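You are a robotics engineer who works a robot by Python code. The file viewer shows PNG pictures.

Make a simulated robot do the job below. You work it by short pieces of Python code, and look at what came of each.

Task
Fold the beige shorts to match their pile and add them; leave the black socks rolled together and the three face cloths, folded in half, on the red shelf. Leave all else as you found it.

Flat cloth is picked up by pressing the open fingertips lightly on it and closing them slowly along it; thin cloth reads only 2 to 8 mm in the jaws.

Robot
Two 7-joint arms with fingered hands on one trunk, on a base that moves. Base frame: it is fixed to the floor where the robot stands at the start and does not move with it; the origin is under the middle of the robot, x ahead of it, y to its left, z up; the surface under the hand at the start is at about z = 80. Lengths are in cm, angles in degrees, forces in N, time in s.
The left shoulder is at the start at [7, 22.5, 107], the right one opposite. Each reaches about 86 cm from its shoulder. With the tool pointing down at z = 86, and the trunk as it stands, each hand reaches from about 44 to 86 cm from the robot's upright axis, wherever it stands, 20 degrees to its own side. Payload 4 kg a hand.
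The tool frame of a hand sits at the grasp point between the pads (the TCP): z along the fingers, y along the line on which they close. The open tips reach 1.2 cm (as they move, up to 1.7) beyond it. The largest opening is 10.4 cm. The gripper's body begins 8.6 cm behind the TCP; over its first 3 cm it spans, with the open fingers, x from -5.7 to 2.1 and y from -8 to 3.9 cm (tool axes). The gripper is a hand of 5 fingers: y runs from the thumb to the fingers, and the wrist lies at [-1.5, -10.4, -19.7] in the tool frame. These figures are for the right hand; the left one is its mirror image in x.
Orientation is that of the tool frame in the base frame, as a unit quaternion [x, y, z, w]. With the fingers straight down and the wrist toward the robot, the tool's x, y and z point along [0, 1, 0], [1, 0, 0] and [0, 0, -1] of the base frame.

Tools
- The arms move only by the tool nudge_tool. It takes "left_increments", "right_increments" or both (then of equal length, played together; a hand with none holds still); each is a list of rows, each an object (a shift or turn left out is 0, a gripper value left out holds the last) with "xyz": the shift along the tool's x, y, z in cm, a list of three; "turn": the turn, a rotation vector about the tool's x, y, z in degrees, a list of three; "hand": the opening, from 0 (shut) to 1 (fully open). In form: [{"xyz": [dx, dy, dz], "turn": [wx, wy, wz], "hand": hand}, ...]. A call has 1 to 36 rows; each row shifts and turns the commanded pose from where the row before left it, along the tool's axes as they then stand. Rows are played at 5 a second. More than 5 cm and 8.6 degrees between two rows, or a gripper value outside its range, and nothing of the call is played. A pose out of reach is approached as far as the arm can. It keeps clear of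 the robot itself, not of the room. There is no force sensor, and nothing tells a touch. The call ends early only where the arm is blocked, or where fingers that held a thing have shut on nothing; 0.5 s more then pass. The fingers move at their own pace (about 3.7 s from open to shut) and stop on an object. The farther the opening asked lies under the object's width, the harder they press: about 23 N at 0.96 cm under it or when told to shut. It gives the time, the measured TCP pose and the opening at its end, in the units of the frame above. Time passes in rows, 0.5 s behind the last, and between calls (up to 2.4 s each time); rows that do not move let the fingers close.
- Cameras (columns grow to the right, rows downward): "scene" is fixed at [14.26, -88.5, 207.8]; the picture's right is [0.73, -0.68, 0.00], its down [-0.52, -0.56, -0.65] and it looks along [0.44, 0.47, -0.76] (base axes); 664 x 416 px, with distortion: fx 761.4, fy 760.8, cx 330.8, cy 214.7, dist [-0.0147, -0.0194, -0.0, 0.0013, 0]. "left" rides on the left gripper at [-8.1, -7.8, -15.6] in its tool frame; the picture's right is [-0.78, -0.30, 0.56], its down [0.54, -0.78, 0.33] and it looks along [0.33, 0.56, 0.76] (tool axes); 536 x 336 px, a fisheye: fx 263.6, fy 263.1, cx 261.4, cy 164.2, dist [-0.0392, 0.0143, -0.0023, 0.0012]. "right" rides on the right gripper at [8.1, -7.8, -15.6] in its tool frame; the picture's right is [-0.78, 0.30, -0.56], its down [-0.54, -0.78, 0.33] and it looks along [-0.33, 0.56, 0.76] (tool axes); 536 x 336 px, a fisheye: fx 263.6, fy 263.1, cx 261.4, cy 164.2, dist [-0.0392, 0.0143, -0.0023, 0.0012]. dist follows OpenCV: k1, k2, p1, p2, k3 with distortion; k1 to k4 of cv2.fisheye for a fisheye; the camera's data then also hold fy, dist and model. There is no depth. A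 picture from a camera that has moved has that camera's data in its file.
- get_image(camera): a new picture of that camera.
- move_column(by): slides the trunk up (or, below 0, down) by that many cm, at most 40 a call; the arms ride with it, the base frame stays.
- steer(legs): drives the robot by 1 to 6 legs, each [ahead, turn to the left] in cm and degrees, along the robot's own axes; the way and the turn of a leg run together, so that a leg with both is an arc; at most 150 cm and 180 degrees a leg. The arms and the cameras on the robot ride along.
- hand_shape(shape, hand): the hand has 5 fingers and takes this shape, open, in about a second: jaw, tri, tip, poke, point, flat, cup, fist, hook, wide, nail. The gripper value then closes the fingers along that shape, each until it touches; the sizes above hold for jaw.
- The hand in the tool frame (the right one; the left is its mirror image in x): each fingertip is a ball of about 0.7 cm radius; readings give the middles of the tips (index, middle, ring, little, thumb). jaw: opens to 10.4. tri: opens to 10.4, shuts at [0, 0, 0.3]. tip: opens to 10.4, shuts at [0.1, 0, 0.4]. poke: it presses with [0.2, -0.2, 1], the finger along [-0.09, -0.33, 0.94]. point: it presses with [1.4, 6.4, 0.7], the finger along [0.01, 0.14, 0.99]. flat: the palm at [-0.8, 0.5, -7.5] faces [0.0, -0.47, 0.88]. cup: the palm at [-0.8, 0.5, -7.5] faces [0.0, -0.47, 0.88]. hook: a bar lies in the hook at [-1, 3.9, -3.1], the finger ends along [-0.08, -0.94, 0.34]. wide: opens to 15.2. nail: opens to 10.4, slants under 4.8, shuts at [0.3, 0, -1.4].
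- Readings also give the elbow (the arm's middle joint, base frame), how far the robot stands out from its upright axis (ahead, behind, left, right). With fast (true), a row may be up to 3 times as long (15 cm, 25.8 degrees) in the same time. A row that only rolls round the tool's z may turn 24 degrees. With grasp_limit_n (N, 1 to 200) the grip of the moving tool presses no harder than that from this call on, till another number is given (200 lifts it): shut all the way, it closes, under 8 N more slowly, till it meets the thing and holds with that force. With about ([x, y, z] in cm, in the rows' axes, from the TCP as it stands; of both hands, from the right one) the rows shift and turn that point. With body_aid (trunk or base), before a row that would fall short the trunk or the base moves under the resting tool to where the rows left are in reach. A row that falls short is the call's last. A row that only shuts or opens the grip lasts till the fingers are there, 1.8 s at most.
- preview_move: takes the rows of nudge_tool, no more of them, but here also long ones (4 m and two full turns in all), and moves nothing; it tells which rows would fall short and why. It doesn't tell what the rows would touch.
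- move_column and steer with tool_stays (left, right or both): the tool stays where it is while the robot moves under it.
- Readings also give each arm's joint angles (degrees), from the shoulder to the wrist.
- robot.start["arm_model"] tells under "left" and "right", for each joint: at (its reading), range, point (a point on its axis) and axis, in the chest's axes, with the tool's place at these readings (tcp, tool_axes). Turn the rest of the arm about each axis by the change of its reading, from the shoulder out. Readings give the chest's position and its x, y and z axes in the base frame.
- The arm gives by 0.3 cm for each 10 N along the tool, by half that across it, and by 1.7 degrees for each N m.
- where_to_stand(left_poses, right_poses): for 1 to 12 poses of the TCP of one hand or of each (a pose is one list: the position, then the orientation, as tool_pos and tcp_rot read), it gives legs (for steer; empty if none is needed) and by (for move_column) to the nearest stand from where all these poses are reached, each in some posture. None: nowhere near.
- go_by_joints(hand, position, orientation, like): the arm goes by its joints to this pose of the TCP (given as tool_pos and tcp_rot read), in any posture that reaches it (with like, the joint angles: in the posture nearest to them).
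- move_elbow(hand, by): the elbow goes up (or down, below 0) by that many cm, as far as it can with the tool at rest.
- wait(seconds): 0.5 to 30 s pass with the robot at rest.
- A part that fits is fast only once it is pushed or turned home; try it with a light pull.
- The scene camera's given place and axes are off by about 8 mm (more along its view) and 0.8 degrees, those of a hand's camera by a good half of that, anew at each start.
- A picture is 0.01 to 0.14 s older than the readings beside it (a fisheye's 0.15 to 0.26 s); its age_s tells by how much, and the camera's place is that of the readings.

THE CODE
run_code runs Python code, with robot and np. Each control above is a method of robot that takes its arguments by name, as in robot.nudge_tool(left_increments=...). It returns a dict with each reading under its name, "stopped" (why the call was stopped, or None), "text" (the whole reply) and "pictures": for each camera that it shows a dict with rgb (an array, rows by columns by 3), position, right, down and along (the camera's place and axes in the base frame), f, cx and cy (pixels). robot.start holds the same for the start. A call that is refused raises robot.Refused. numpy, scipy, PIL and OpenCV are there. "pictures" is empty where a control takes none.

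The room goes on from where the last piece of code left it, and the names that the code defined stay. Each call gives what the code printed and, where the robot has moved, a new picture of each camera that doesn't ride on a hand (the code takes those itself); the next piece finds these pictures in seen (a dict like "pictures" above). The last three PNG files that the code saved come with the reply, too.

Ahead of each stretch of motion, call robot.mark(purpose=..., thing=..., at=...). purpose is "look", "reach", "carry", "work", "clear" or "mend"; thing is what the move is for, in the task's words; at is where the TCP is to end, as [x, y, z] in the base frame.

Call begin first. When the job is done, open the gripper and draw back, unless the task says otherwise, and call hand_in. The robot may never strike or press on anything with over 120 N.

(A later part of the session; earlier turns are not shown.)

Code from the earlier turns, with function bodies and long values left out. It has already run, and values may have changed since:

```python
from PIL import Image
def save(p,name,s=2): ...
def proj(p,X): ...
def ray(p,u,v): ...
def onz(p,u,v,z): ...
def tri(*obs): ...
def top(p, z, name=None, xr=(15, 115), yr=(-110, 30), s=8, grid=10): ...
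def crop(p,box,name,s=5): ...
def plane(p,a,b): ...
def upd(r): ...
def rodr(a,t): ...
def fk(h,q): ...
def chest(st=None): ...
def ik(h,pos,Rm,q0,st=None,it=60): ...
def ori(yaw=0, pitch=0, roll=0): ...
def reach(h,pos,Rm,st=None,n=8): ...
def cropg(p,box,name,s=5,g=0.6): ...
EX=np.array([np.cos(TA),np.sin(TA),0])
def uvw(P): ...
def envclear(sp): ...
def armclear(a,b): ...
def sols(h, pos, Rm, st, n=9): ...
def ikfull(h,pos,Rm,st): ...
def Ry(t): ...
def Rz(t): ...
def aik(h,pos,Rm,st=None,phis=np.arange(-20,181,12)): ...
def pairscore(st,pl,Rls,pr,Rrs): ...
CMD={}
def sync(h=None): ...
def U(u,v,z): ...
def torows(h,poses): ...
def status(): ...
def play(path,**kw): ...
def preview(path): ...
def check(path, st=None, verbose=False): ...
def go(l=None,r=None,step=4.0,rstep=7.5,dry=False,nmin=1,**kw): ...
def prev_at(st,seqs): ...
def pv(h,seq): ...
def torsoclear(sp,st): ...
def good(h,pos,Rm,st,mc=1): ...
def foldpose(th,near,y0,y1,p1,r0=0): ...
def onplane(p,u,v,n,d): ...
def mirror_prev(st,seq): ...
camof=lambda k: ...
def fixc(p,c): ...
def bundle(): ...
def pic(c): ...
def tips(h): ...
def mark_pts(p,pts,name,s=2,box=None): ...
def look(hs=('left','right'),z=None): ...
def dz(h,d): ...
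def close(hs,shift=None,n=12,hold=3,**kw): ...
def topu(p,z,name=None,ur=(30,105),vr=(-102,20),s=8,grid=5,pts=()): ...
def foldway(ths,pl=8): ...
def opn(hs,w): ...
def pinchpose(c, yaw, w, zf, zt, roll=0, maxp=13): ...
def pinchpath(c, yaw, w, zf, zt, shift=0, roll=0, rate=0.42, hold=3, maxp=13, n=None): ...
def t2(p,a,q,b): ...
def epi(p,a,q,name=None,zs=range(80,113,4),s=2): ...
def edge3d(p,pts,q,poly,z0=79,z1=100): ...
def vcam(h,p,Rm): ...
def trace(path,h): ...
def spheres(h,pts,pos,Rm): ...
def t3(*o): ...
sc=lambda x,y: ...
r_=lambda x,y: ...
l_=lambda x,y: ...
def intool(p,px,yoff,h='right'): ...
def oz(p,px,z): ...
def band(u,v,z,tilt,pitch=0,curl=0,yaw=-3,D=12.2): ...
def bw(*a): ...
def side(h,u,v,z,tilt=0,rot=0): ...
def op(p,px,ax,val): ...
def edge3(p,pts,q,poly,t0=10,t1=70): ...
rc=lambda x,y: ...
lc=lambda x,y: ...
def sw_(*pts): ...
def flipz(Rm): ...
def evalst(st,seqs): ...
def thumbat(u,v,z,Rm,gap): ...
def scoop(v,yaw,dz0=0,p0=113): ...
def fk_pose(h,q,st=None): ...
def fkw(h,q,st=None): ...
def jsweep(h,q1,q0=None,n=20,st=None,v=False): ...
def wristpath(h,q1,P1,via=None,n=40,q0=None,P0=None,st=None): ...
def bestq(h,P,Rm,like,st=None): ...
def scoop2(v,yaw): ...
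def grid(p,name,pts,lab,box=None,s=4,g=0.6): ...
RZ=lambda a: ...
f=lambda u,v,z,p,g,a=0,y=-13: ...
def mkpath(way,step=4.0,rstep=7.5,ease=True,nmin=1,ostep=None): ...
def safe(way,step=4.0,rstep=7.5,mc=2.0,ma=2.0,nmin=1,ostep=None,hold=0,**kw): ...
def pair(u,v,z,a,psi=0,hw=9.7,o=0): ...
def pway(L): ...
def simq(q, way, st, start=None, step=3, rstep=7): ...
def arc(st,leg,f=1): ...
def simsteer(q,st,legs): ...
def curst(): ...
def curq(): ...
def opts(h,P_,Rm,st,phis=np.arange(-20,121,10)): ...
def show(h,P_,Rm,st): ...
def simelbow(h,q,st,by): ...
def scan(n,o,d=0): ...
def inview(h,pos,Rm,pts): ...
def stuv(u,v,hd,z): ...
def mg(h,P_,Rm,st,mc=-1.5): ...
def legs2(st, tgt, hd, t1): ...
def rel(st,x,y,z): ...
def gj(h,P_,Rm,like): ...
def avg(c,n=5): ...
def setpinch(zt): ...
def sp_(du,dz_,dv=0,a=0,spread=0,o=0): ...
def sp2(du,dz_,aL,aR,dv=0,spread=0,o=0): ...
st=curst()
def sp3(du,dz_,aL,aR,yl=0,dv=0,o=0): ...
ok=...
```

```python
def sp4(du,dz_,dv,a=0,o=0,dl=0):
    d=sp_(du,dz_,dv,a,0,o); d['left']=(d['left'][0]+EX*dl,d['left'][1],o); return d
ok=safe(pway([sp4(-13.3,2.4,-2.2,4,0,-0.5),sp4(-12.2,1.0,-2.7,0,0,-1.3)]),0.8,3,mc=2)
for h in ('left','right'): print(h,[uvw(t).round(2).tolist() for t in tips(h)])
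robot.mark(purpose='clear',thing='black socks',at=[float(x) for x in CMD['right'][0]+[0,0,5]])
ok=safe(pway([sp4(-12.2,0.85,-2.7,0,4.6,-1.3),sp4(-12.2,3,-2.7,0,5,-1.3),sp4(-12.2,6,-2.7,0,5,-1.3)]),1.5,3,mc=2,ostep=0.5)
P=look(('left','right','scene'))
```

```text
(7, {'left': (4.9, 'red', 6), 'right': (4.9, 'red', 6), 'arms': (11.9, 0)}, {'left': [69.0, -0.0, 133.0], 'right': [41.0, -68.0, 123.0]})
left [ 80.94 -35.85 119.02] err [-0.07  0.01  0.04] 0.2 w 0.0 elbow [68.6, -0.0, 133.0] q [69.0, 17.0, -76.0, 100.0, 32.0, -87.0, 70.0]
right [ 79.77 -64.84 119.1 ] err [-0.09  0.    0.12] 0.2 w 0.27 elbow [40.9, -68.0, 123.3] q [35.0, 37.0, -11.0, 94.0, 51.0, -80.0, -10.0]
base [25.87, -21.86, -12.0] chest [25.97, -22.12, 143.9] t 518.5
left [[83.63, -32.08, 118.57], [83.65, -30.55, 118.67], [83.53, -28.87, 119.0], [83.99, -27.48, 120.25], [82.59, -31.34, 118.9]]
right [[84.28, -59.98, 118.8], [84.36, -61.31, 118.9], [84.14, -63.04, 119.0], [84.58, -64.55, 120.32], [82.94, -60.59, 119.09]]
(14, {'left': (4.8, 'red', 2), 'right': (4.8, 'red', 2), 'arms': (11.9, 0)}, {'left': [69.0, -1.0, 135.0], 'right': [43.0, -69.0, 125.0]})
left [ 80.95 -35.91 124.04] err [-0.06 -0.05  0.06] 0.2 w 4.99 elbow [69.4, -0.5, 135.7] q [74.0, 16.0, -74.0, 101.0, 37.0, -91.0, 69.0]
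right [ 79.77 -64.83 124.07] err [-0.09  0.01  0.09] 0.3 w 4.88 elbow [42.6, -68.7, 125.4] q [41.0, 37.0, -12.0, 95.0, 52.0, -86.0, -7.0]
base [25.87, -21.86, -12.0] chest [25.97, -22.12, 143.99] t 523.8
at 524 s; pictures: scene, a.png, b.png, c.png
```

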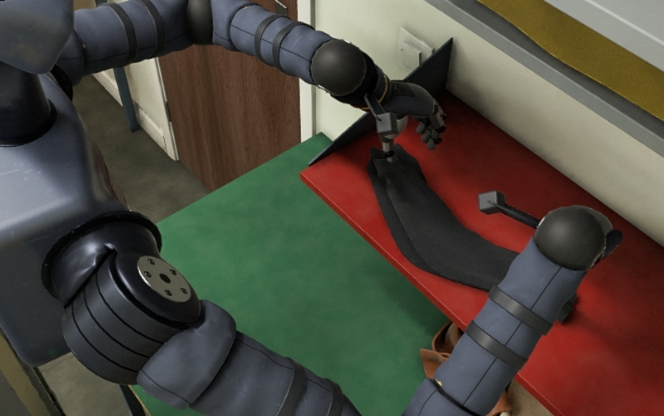

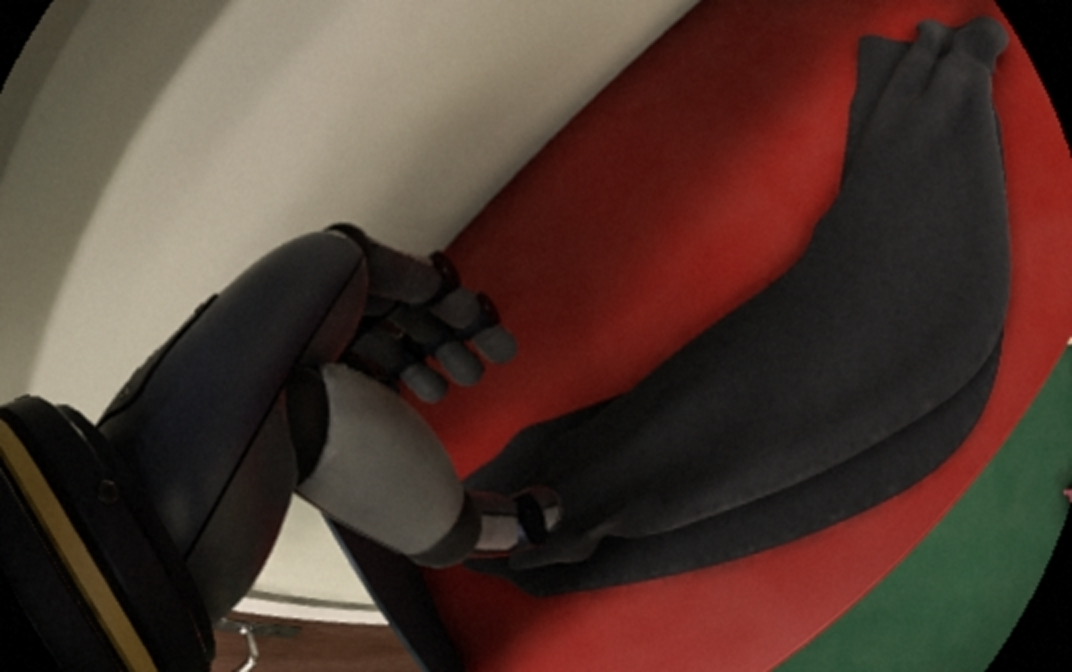

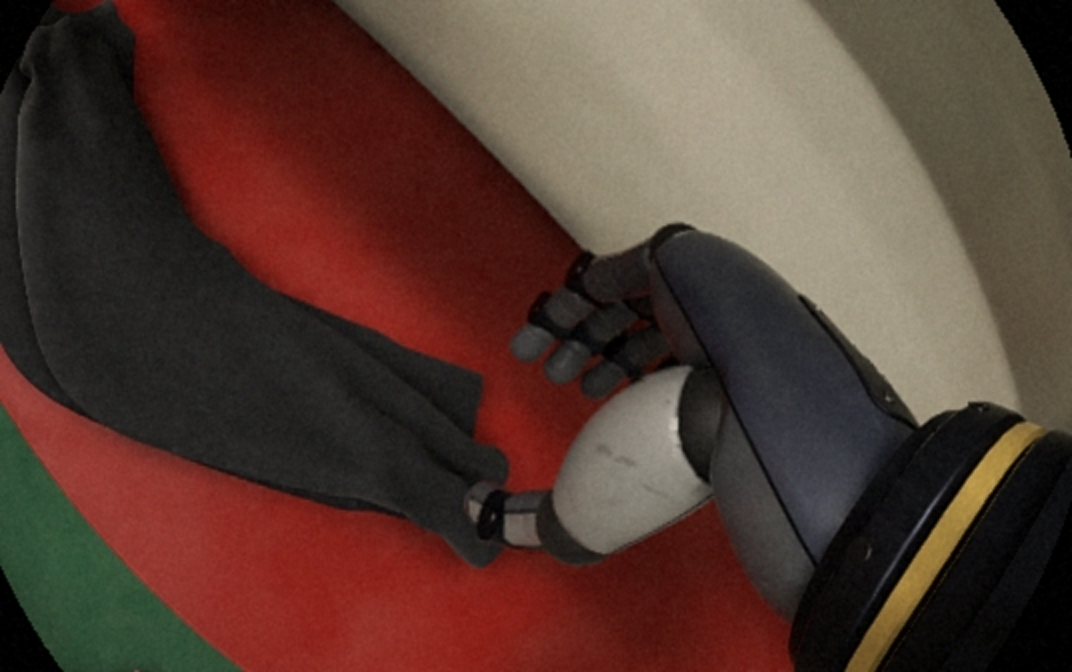

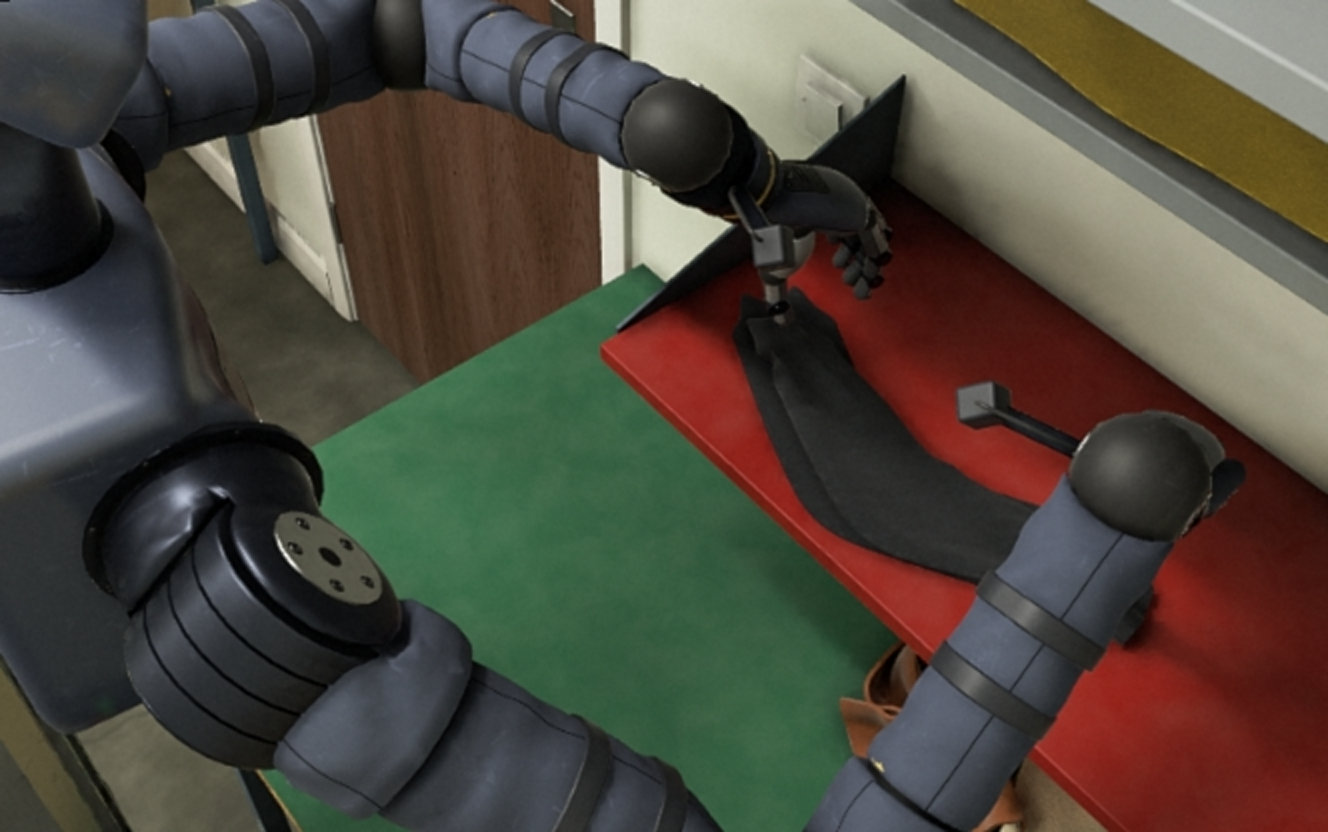

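```python
L,Rr,S=avg('left',4),avg('right',4),avg('scene',4)
ims=[topu(p,117.6,None,(68,96),(-70,-18),11) for p in (S,L,Rr)]
Image.fromarray((255*(np.vstack(ims)/255.)**0.5).astype(np.uint8)).save('a.png')
cropg(S,(350,130,450,230),'b.png',9,0.45)
st=curst()
for y in (58,50):
  for u,v,z,p in [(84,-27,118,0),(82,-31,123,25),(80,-34,120,45)]:
    print(y,p); 
    for o in opts('right',U(u,v,z),ori(y,p),st): 
        if o[0]%20==0 and o[0]>=0: print('   ',o)
```

```text
58 0
    (0, [41, -14, -9, 83, 25, -101, -44], 9, 4, 8, 121)
    (20, [45, -2, -24, 83, 41, -94, -33], 21, 4, 10, 121)
    (40, [52, 9, -40, 83, 56, -84, -24], 31, 4, 14, 124)
    (60, [61, 17, -57, 83, 69, -72, -18], 40, 4, 17, 129)
    (80, [74, 22, -77, 83, 83, -59, -14], 45, 4, 20, 135)
    (100, [88, 23, -98, 83, 97, -45, -14], 46, 4, 20, 142)
    (120, [101, 19, -118, 83, 117, -32, -20], 29, 4, 20, 148)
58 25
    (0, [33, -3, -3, 98, 53, -93, -44], 20, 8, 8, 117)
    (20, [36, 11, -17, 98, 65, -80, -36], 34, 8, 11, 118)
    (40, [42, 24, -32, 98, 76, -65, -30], 46, 8, 16, 122)
    (60, [53, 35, -52, 98, 87, -50, -28], 46, 8, 20, 128)
    (80, [70, 42, -76, 98, 101, -34, -29], 46, 8, 22, 135)
    (100, [90, 42, -103, 98, 126, -20, -43], 38, 8, 23, 143)
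    (120, [107, 36, -127, 98, 8, 13, 86], 20, 8, 22, 150)
58 45
    (0, [20, 2, 3, 98, 76, -79, -59], 25, 2, 7, 113)
    (20, [21, 17, -11, 98, 88, -64, -57], 40, 2, 11, 115)
    (40, [26, 31, -26, 98, 102, -49, -59], 46, 2, 16, 118)
    (60, [37, 43, -47, 98, 121, -34, -67], 43, 2, 20, 124)
    (80, [55, 50, -74, 98, 155, -24, -91], 9, 2, 23, 131)
    (100, [78, 50, -105, 98, -156, -23, -130], 8, 2, 24, 138)
    (120, [97, 43, -132, 98, -122, -34, -155], 15, 2, 23, 145)
50 0
    (0, [39, -15, -10, 86, 21, -100, -37], 8, 4, 7, 120)
    (20, [43, -2, -24, 86, 37, -93, -25], 21, 4, 10, 121)
    (40, [50, 9, -40, 86, 51, -83, -15], 32, 4, 14, 124)
    (60, [60, 18, -57, 86, 63, -71, -7], 41, 4, 17, 129)
    (80, [73, 23, -77, 86, 75, -58, -1], 46, 4, 20, 135)
    (100, [88, 24, -98, 86, 88, -44, 1], 47, 4, 20, 142)
    (120, [101, 20, -118, 86, 104, -30, -1], 29, 4, 20, 149)
50 25
    (0, [30, -4, -4, 103, 46, -89, -38], 19, 8, 7, 116)
    (20, [33, 11, -17, 103, 57, -77, -28], 34, 8, 11, 117)
    (40, [39, 25, -32, 103, 66, -62, -20], 41, 8, 16, 121)
    (60, [51, 36, -51, 103, 74, -47, -13], 41, 8, 20, 127)
    (80, [69, 43, -75, 103, 82, -32, -7], 41, 8, 22, 135)
    (100, [90, 43, -103, 103, 91, -15, -5], 41, 8, 23, 143)
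    (120, [108, 37, -127, 103, -151, -2, -112], 13, 8, 22, 151)
50 45
    (0, [16, 2, 2, 104, 70, -72, -55], 25, 2, 6, 112)
    (20, [17, 17, -11, 104, 80, -57, -50], 40, 2, 11, 114)
    (40, [22, 31, -26, 104, 91, -41, -49], 40, 2, 16, 118)
    (60, [33, 44, -46, 104, 107, -25, -53], 40, 2, 20, 124)
    (80, [53, 52, -73, 104, 150, -11, -86], 14, 2, 23, 131)
    (100, [78, 52, -106, 104, -127, -15, -159], 13, 2, 24, 138)
    (120, [98, 44, -133, 104, 80, 30, 4], 14, 2, 23, 145)
at 524 s; pictures: a.png, b.png
```

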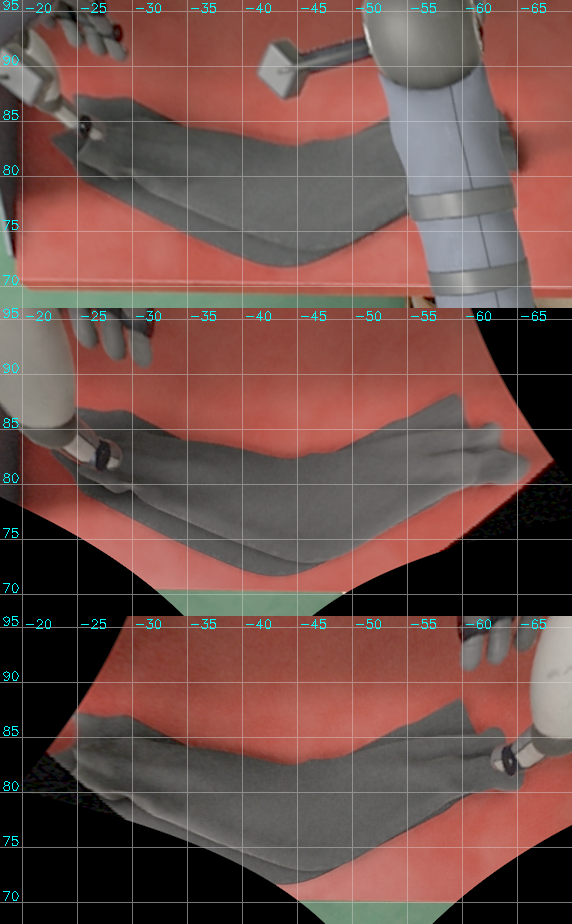

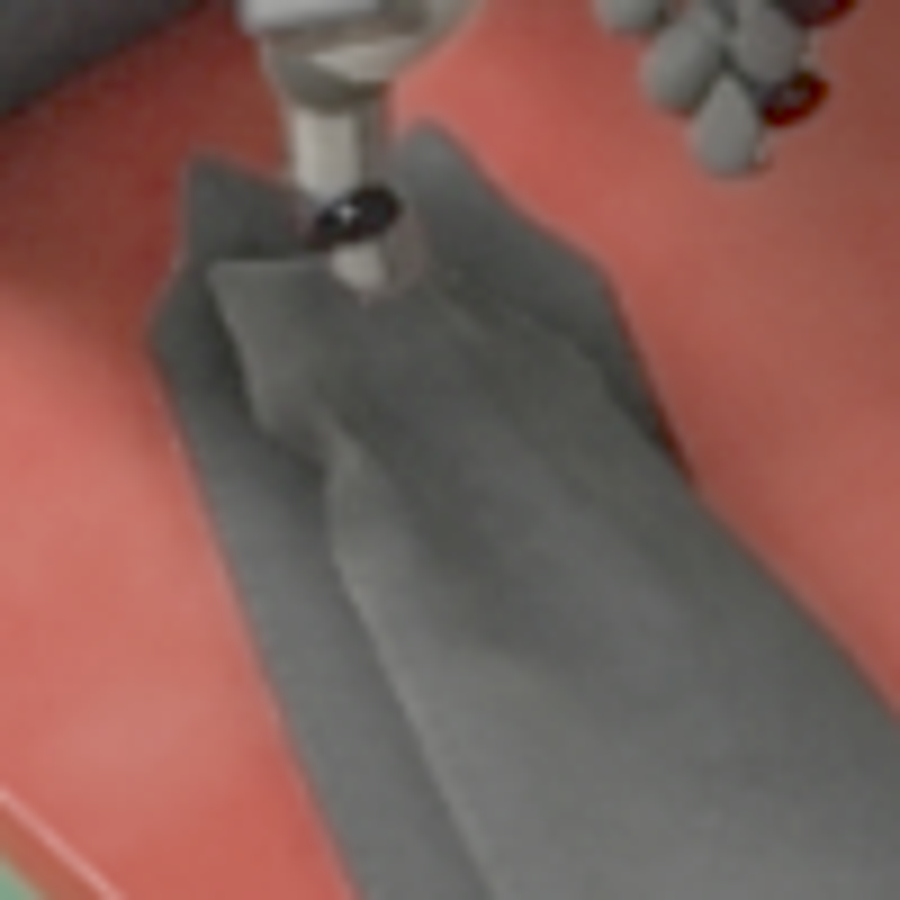

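```python
dF=np.array([np.cos(np.radians(-116)),np.sin(np.radians(-116))]); nF=np.array([-dF[1],dF[0]])  # along the foot, and across toward the far side
T0=np.array([85.3,-23.7])
def foot(s,n=0,z=0): a=T0+dF*s+nF*n; return U(a[0],a[1],z)
print(nF)
yF=61
sR,_=pinchpath(foot(3.9,-0.6),yF,5,120.3,120.3)
way={'left':[(U(82,-24,130),ori(-22,12,0),5),(U(80,-12,133),ori(-30,25,0),5),(U(80,-6,131),ori(-35,28,0),5)],'right':[(U(82,-52,125.5),ori(28,5,0),5),(U(82.5,-37,125),ori(50,5,0),5),(sR[0],sR[1],5)]}
q2,w=simq(curq(),way,curst()); print(w,{h:q2[h].round().tolist() for h in q2}); print(inview('left',way['left'][-1][0],way['left'][-1][1],[foot(0,0,118),foot(10,0,118),foot(22,0,118)]))
```

```text
[ 0.89879405 -0.43837115]
{'left': (6.0, 'upper', 3), 'left_lim': (7, 10), 'right': (4.3, 'brL', 13), 'right_lim': (24, 7), 'arms': (12.3, 0)} {'left': [61.0, 81.0, -60.0, 135.0, 44.0, -42.0, 50.0], 'right': [52.0, 8.0, -37.0, 85.0, 58.0, -88.0, -25.0]}
[[789, 299], [888, 216], [976, 134]]
at 524 s; pictures: none, as the robot has not moved
```

```python
robot.mark(purpose='reach',thing='black socks',at=[float(x) for x in sR[0]])
ok=safe(way,3.5,7,mc=2.5)
P=look(('left','right','scene'),117.5)
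cropg(avg('left',3),(340,90,500,230),'a.png',6,0.5)
print([uvw(t).round(2).tolist() for t in tips('right')])
```

```text
(12, {'left': (6.2, 'upper', 3), 'right': (4.3, 'brL', 11), 'arms': (12.5, 0)}, {'left': [50.0, 29.0, 141.0], 'right': [54.0, -55.0, 125.0]})
left [ 79.53 -10.18 131.09] err [-0.04  0.07  0.09] 0.2 w 4.99 elbow [50.3, 28.9, 141.5] q [60.0, 81.0, -59.0, 136.0, 44.0, -41.0, 49.0]
right [ 81.37 -31.29 120.67] err [-0.13  0.03  0.01] 0.4 w 4.88 elbow [54.0, -56.7, 126.6] q [55.0, 12.0, -43.0, 86.0, 62.0, -84.0, -22.0]
base [25.87, -21.86, -12.0] chest [25.99, -22.1, 143.98] t 526.7
[[83.79, -23.76, 120.35], [85.36, -24.52, 120.29], [86.85, -25.24, 120.61], [88.17, -25.69, 121.91], [81.44, -29.9, 120.27]]
at 527 s; pictures: scene, b.png, c.png, a.png
```

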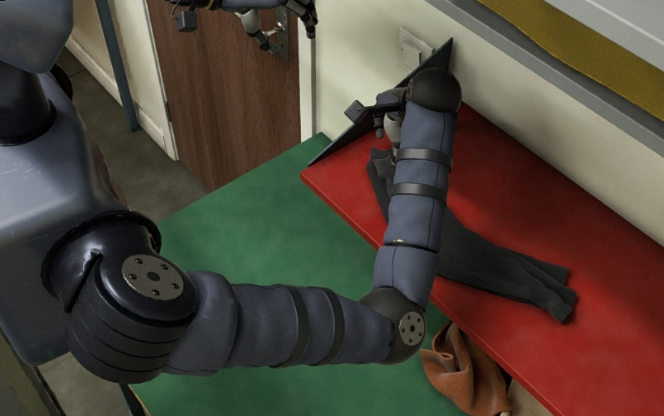

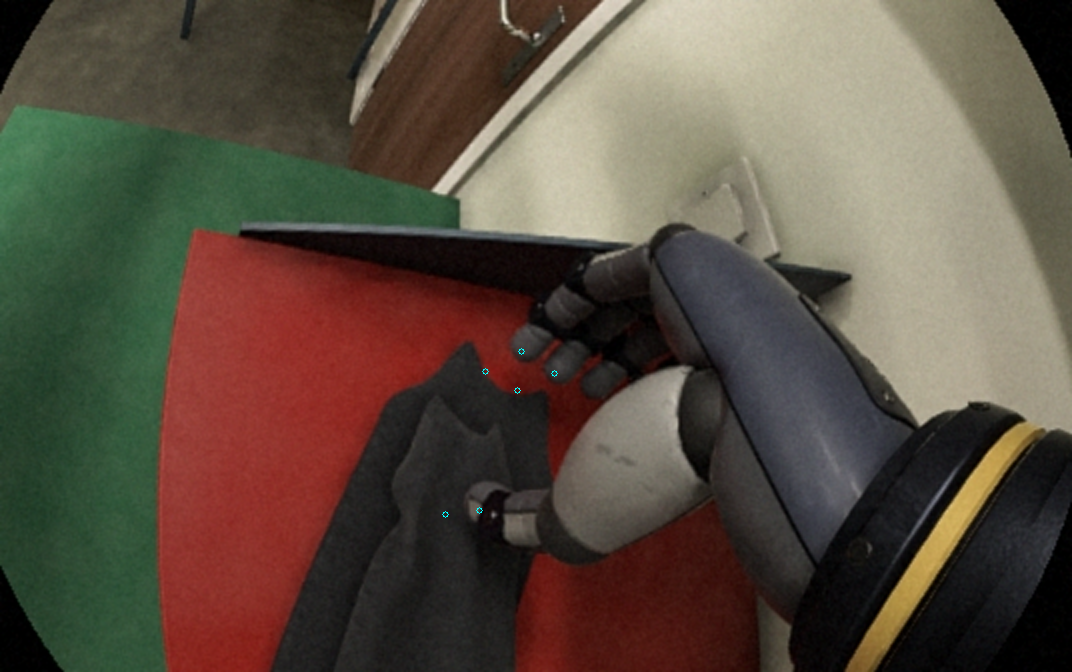

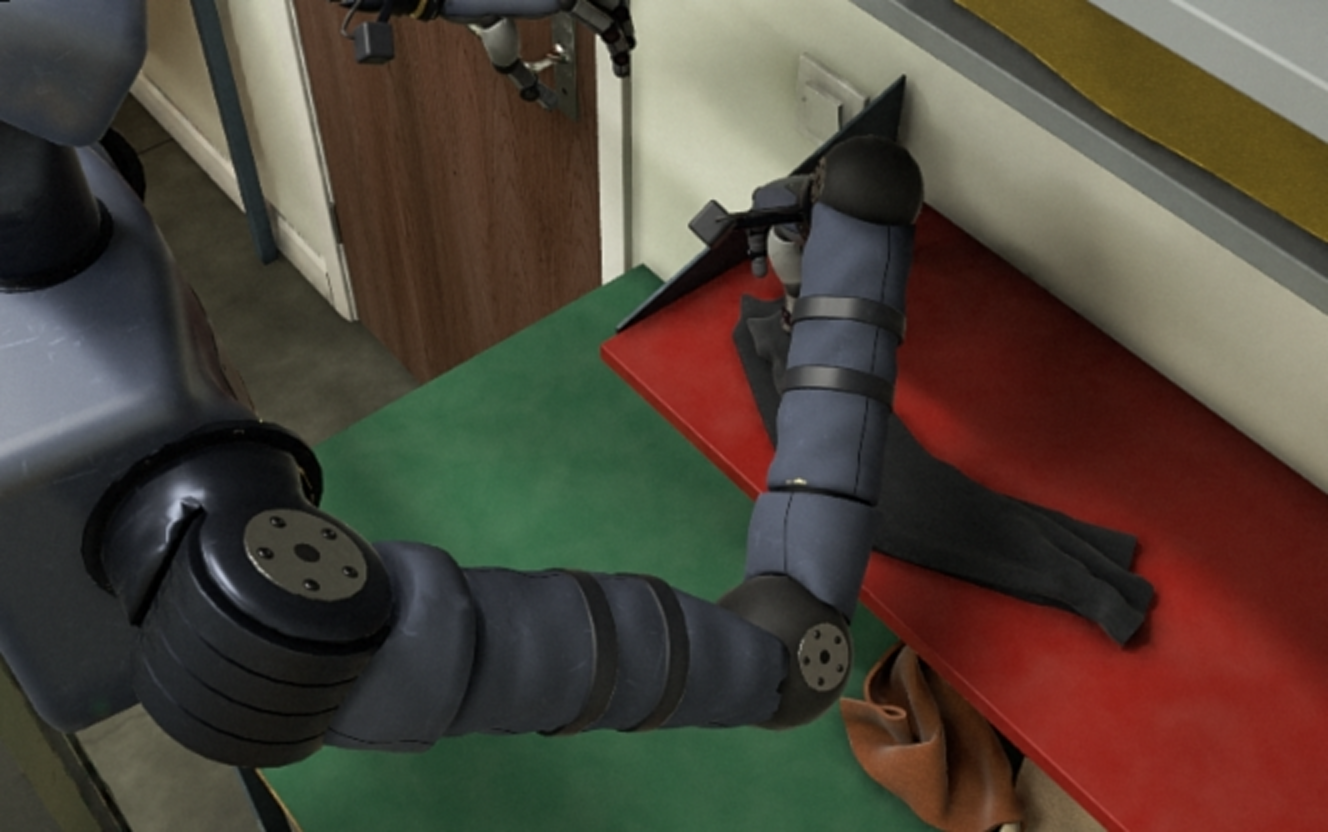

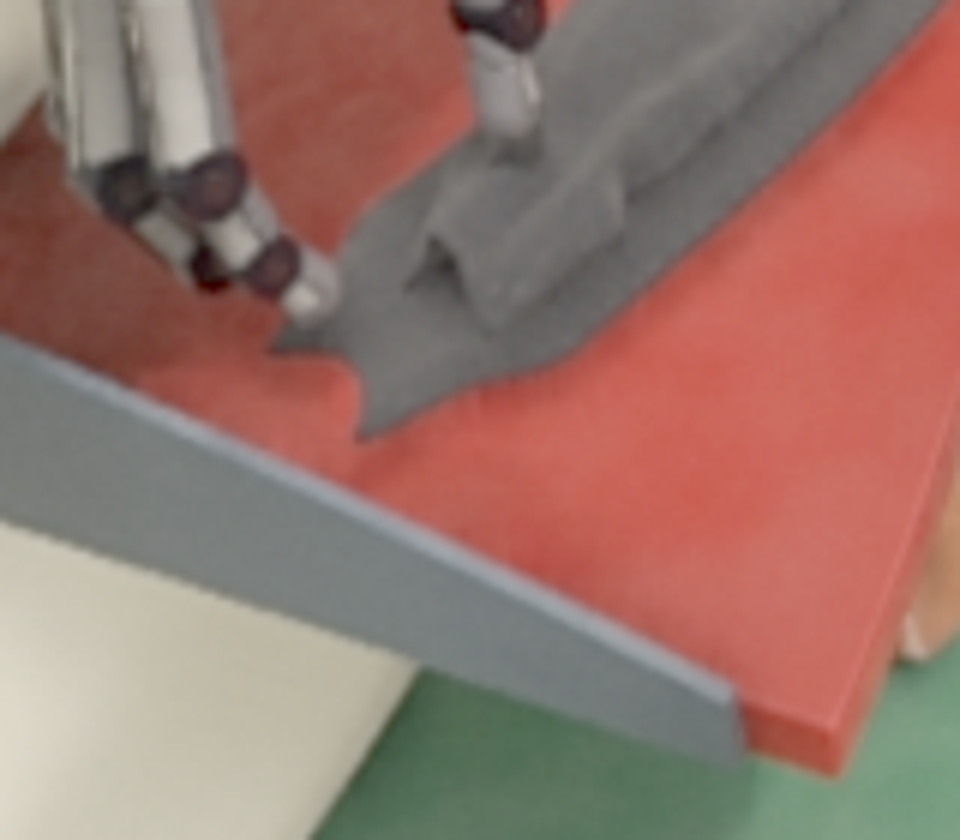

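```python
s0,cl=pinchpath(foot(3.85,-0.7),yF,3.3,117.6,117.9,shift=-0.9,maxp=6)
p=mkpath({'right':[(s0[0]+[0,0,1.2],s0[1],3.3),(s0[0],s0[1],3.3)]},0.7,3,ostep=0.5); print(check(p))
play(p); status(); print([uvw(t).round(2).tolist() for t in tips('right')])
P=look(('right',),117.5)
play({'right':cl}); status(); print([uvw(t).round(2).tolist() for t in tips('right')])
cropg(avg('left',3),(340,90,500,230),'b.png',6,0.5); cropg(avg('right',3),(150,130,350,320),'c.png',5,0.5)
```

```text
(7, {'left': (19.2, 'brL', 0), 'right': (3.1, 'brL', 5), 'arms': (18.3, 0)}, {'left': [50.0, 29.0, 141.0], 'right': [54.0, -56.0, 126.0]})
left [ 79.5  -10.19 131.08] err [-0.07  0.06  0.08] 0.1 w 4.99 elbow [50.3, 28.8, 141.5] q [60.0, 81.0, -59.0, 136.0, 44.0, -41.0, 49.0]
right [ 81.38 -31.16 118.23] err [-0.06  0.07  0.12] 0.3 w 3.24 elbow [54.0, -56.2, 126.2] q [55.0, 11.0, -45.0, 84.0, 61.0, -83.0, -22.0]
base [25.87, -21.86, -12.0] chest [25.96, -22.04, 143.98] t 528.5
[[83.34, -24.46, 117.73], [84.84, -25.22, 117.79], [86.47, -25.86, 118.12], [87.97, -26.32, 119.4], [81.83, -28.83, 118.04]]
left [ 79.51 -10.2  131.08] err [-0.06  0.05  0.08] 0.1 w 4.99 elbow [50.3, 28.8, 141.5] q [60.0, 81.0, -59.0, 136.0, 44.0, -41.0, 49.0]
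right [ 80.95 -31.97 118.22] err [-0.05  0.05  0.13] 0.4 w 0.86 elbow [54.4, -56.2, 126.9] q [56.0, 11.0, -47.0, 84.0, 60.0, -86.0, -21.0]
base [25.87, -21.86, -12.0] chest [25.97, -22.06, 143.98] t 531.5
[[82.44, -26.28, 117.74], [83.95, -27.32, 117.79], [85.42, -28.18, 118.2], [86.88, -28.71, 119.36], [82.34, -27.74, 118.33]]
at 532 s; pictures: scene, a.png, b.png, c.png
```

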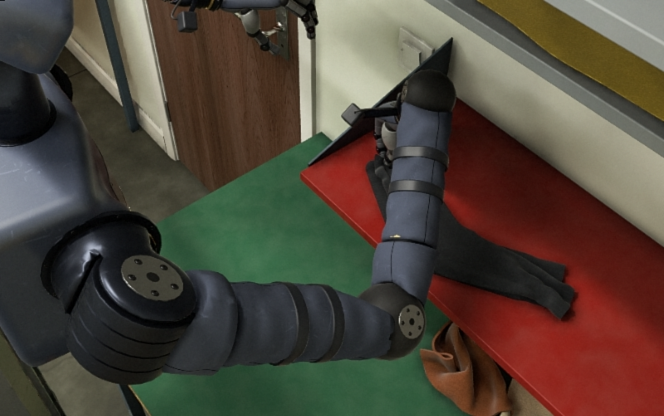

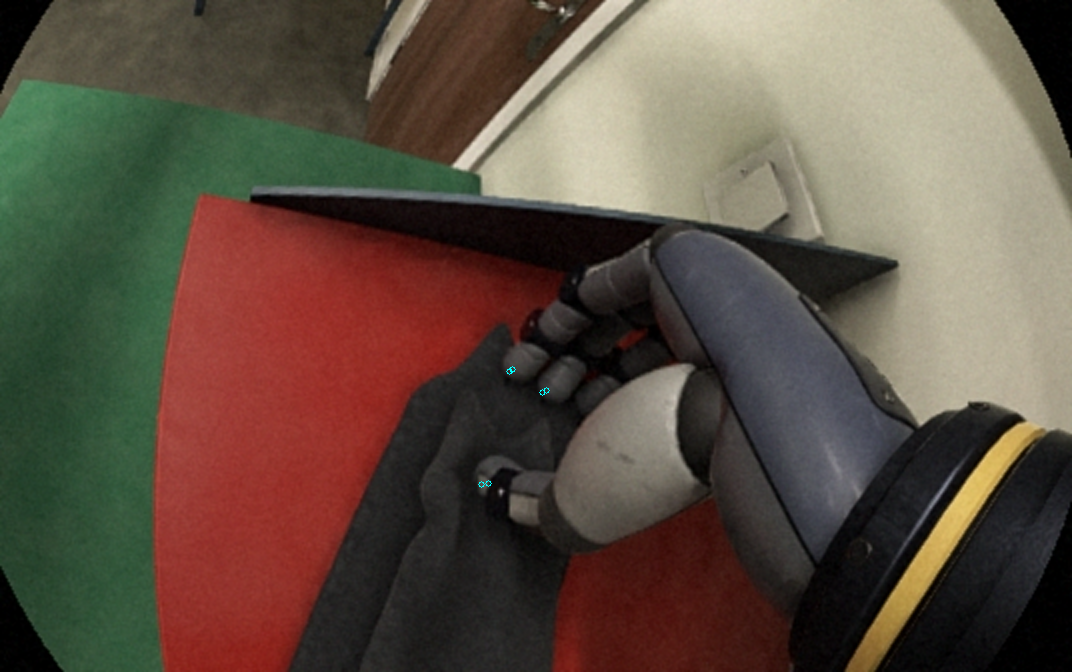

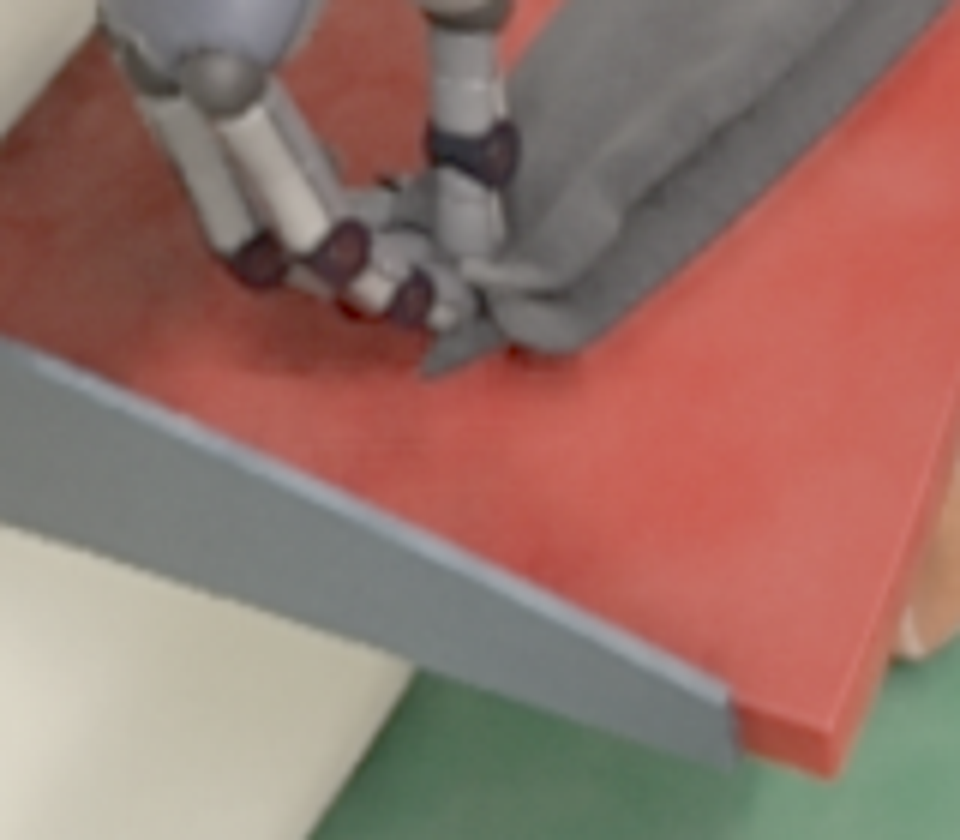

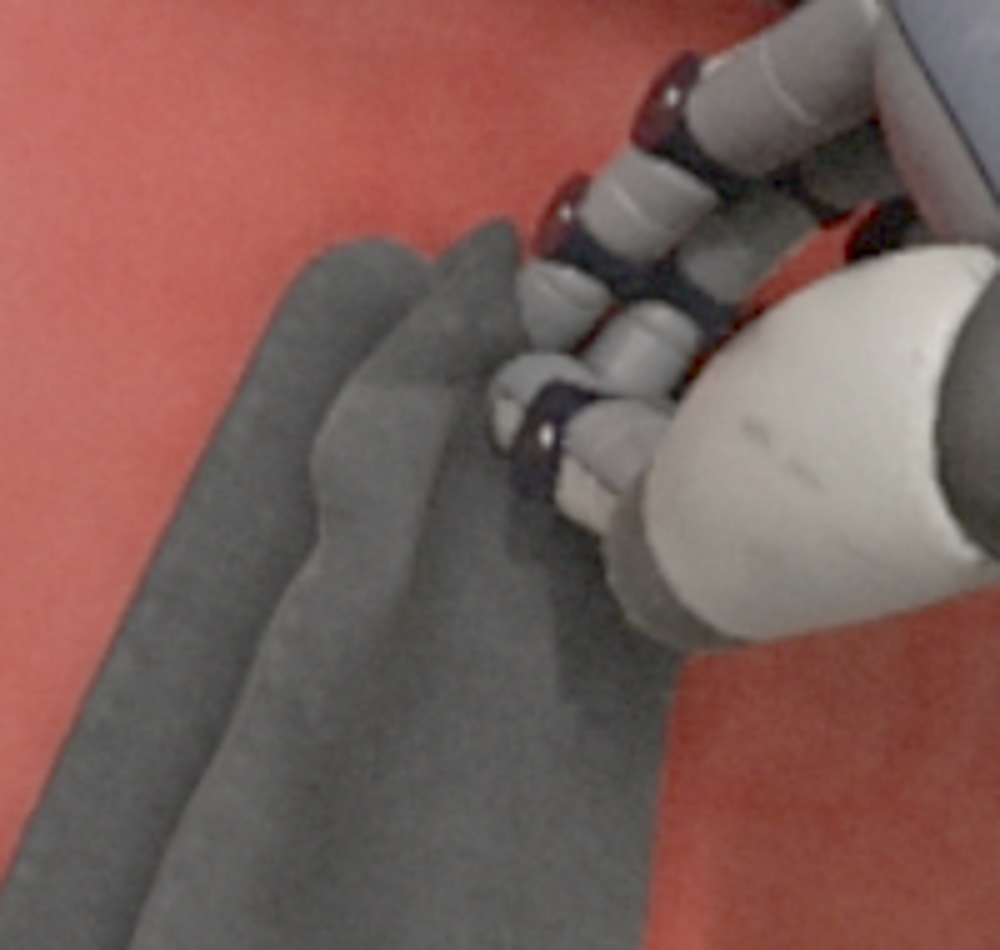

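```python
robot.mark(purpose='work',thing='black socks',at=[float(x) for x in foot(11.5,-0.5,120)])
ok=safe({'right':[(foot(5.0,-0.7,120.5),ori(yF,8),0),(foot(7,-0.6,123.0),ori(yF,22),0)]},1.2,5,mc=1.5)
cropg(avg('left',3),(340,80,500,220),'b.png',6,0.5); cropg(avg('right',3),(130,130,350,330),'c.png',5,0.5)
```

```text
(7, {'left': (19.2, 'brL', 0), 'right': (3.8, 'brL', 0), 'arms': (19.5, 0)}, {'left': [50.0, 29.0, 141.0], 'right': [48.0, -60.0, 122.0]})
left [ 79.54 -10.19 131.06] err [-0.03  0.06  0.06] 0.1 w 4.99 elbow [50.3, 28.8, 141.5] q [60.0, 81.0, -59.0, 136.0, 44.0, -41.0, 49.0]
right [ 79.92 -34.04 123.06] err [-0.07 -0.01  0.06] 0.3 w 0.35 elbow [48.1, -60.4, 122.2] q [43.0, 20.0, -31.0, 97.0, 73.0, -72.0, -30.0]
base [25.87, -21.86, -12.0] chest [26.01, -22.06, 143.98] t 533.5
at 534 s; pictures: scene, b.png, c.png
```

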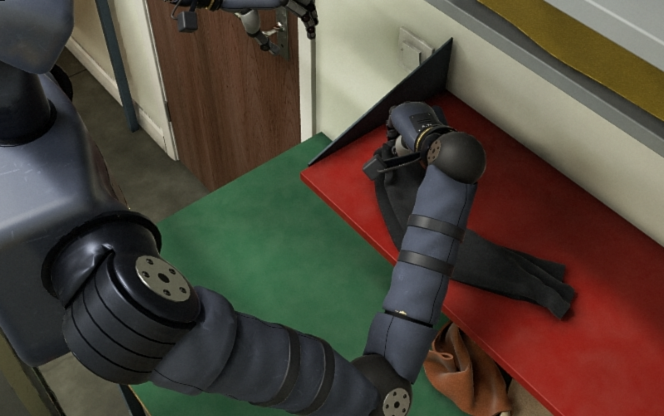

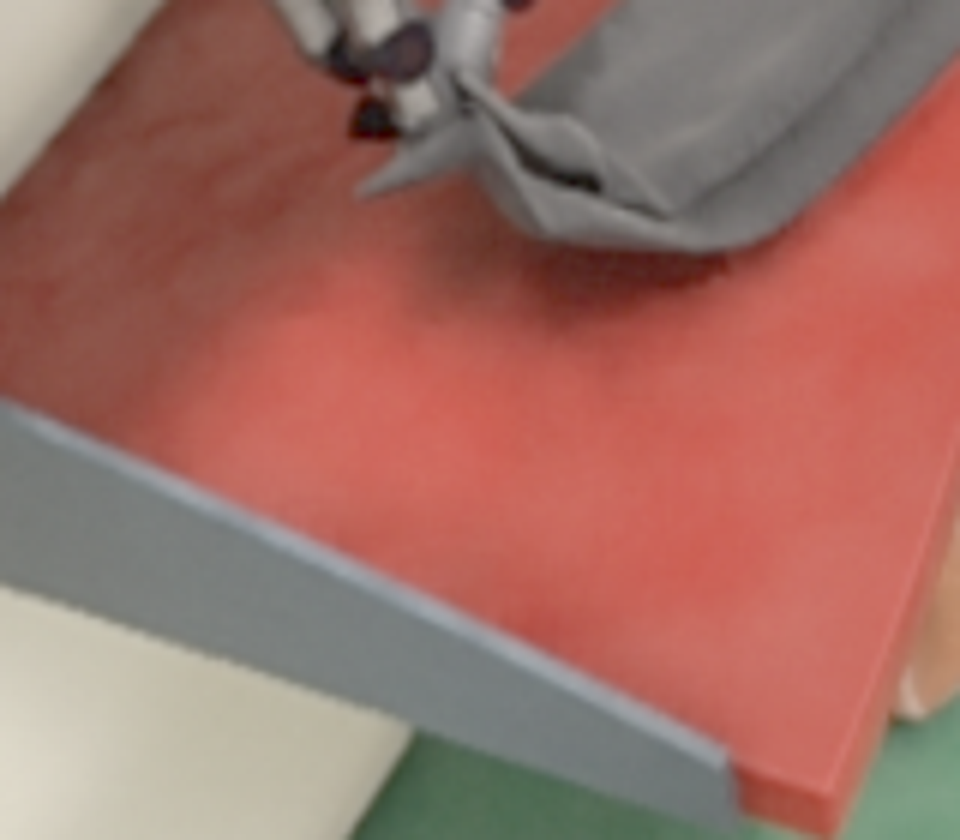

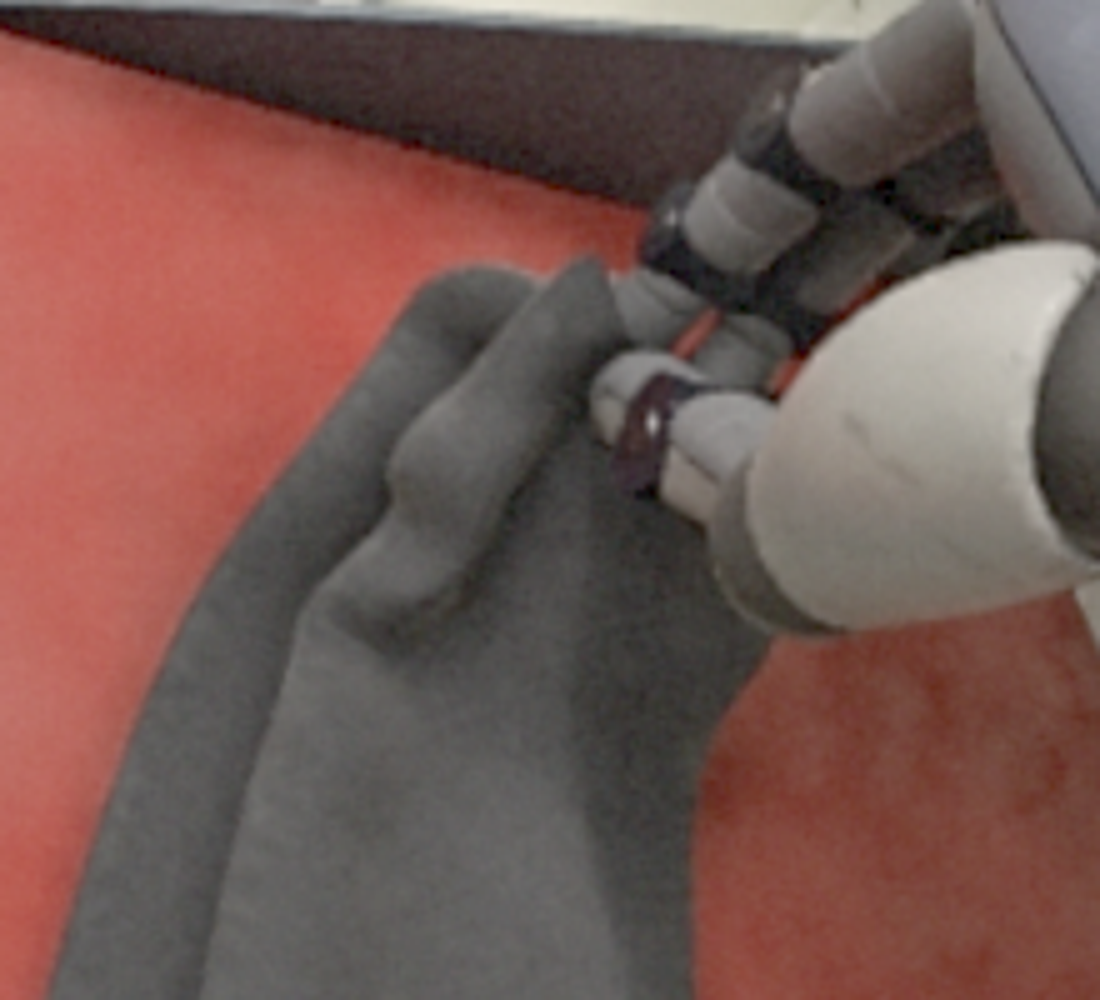

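```python
ok=safe({'right':[(foot(10.5,-0.4,123.6),ori(yF,32),0),(foot(13.8,-0.3,122.2),ori(yF,40),0),(foot(15,-0.3,120.2),ori(yF,42),0)]},1.2,5,mc=1.5)
print([uvw(t).round(2).tolist() for t in tips('right')])
cropg(avg('left',3),(350,60,510,200),'b.png',6,0.5); cropg(avg('right',3),(130,130,350,330),'c.png',5,0.5)
```

```text
(10, {'left': (19.2, 'brL', 0), 'right': (3.0, 'red', 9), 'arms': (21.9, 0)}, {'left': [51.0, 29.0, 141.0], 'right': [38.0, -62.0, 117.0]})
left [ 79.52 -10.21 131.08] err [-0.05  0.04  0.08] 0.1 w 4.99 elbow [50.3, 28.8, 141.5] q [60.0, 81.0, -59.0, 136.0, 44.0, -41.0, 49.0]
right [ 76.3  -41.18 120.29] err [-0.07 -0.01  0.09] 0.4 w 0.08 elbow [38.4, -61.9, 117.1] q [23.0, 26.0, -14.0, 98.0, 95.0, -65.0, -57.0]
base [25.87, -21.86, -12.0] chest [25.98, -22.07, 143.98] t 536.0
[[78.38, -35.75, 120.69], [79.82, -36.65, 120.61], [80.96, -38.2, 120.51], [81.87, -39.39, 121.41], [78.44, -37.04, 120.26]]
at 536 s; pictures: scene, b.png, c.png
```

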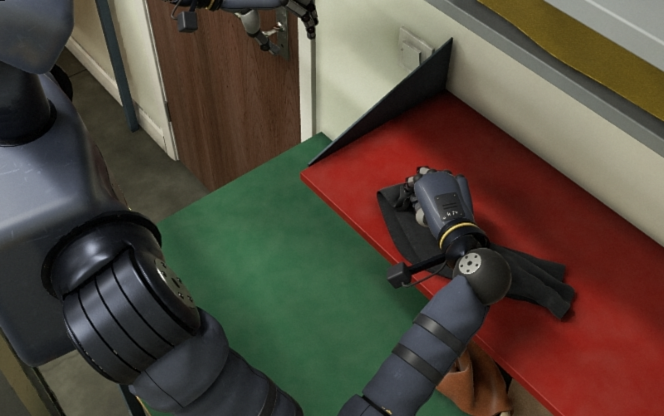

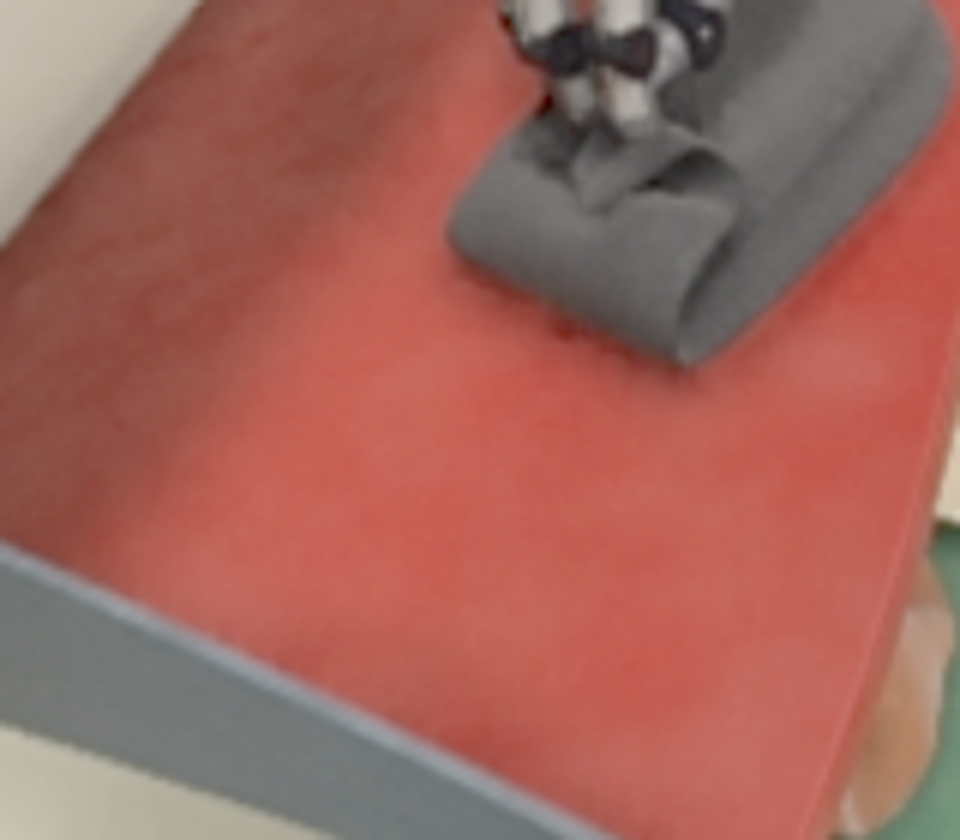

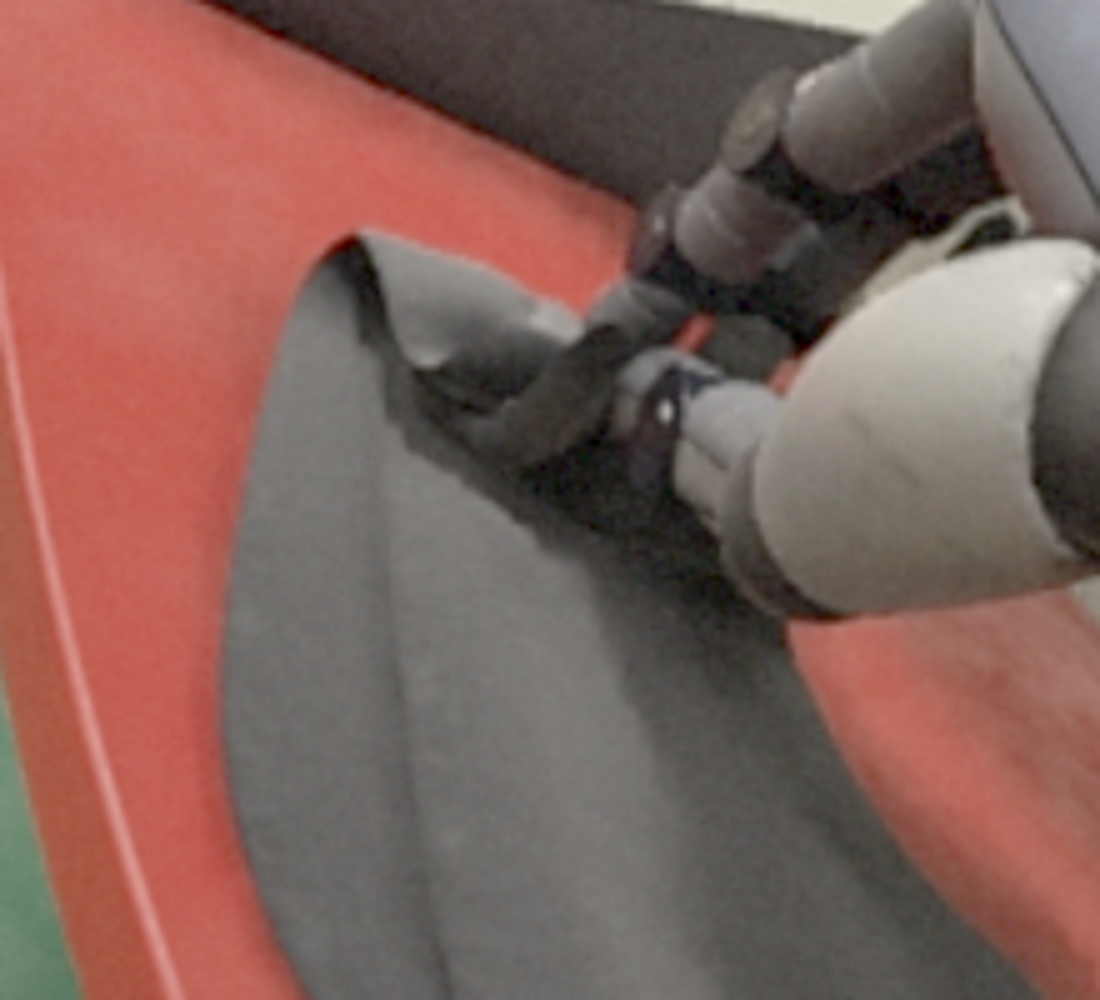

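```python
ok=safe({'right':[(foot(15.8,-0.3,119.5),ori(yF,36),0),(foot(16.6,-0.3,120.0),ori(yF,34),2.2),(foot(17.6,-0.3,122),ori(yF,28),3.4),(foot(15,-0.4,125),ori(yF,8),5),(foot(12,-0.5,124.5),ori(yF,-8),6)]},1.6,6,mc=1.5,ostep=0.5)
L,Rr=avg('left',3),avg('right',3)
cropg(L,(350,60,510,200),'b.png',6,0.5); cropg(Rr,(110,130,330,330),'c.png',5,0.5)
```

```text
(15, {'left': (19.2, 'brL', 0), 'right': (2.9, 'red', 0), 'arms': (22.8, 14)}, {'left': [50.0, 29.0, 141.0], 'right': [53.0, -61.0, 130.0]})
left [ 79.52 -10.23 131.08] err [-0.05  0.02  0.08] 0.1 w 4.99 elbow [50.3, 28.8, 141.5] q [60.0, 81.0, -59.0, 136.0, 44.0, -41.0, 49.0]
right [ 77.55 -38.47 124.59] err [-0.1  -0.02  0.09] 0.4 w 5.81 elbow [53.5, -61.5, 129.8] q [60.0, 21.0, -43.0, 93.0, 69.0, -95.0, -18.0]
base [25.87, -21.86, -12.0] chest [25.97, -22.08, 143.98] t 539.5
at 539 s; pictures: scene, b.png, c.png
```

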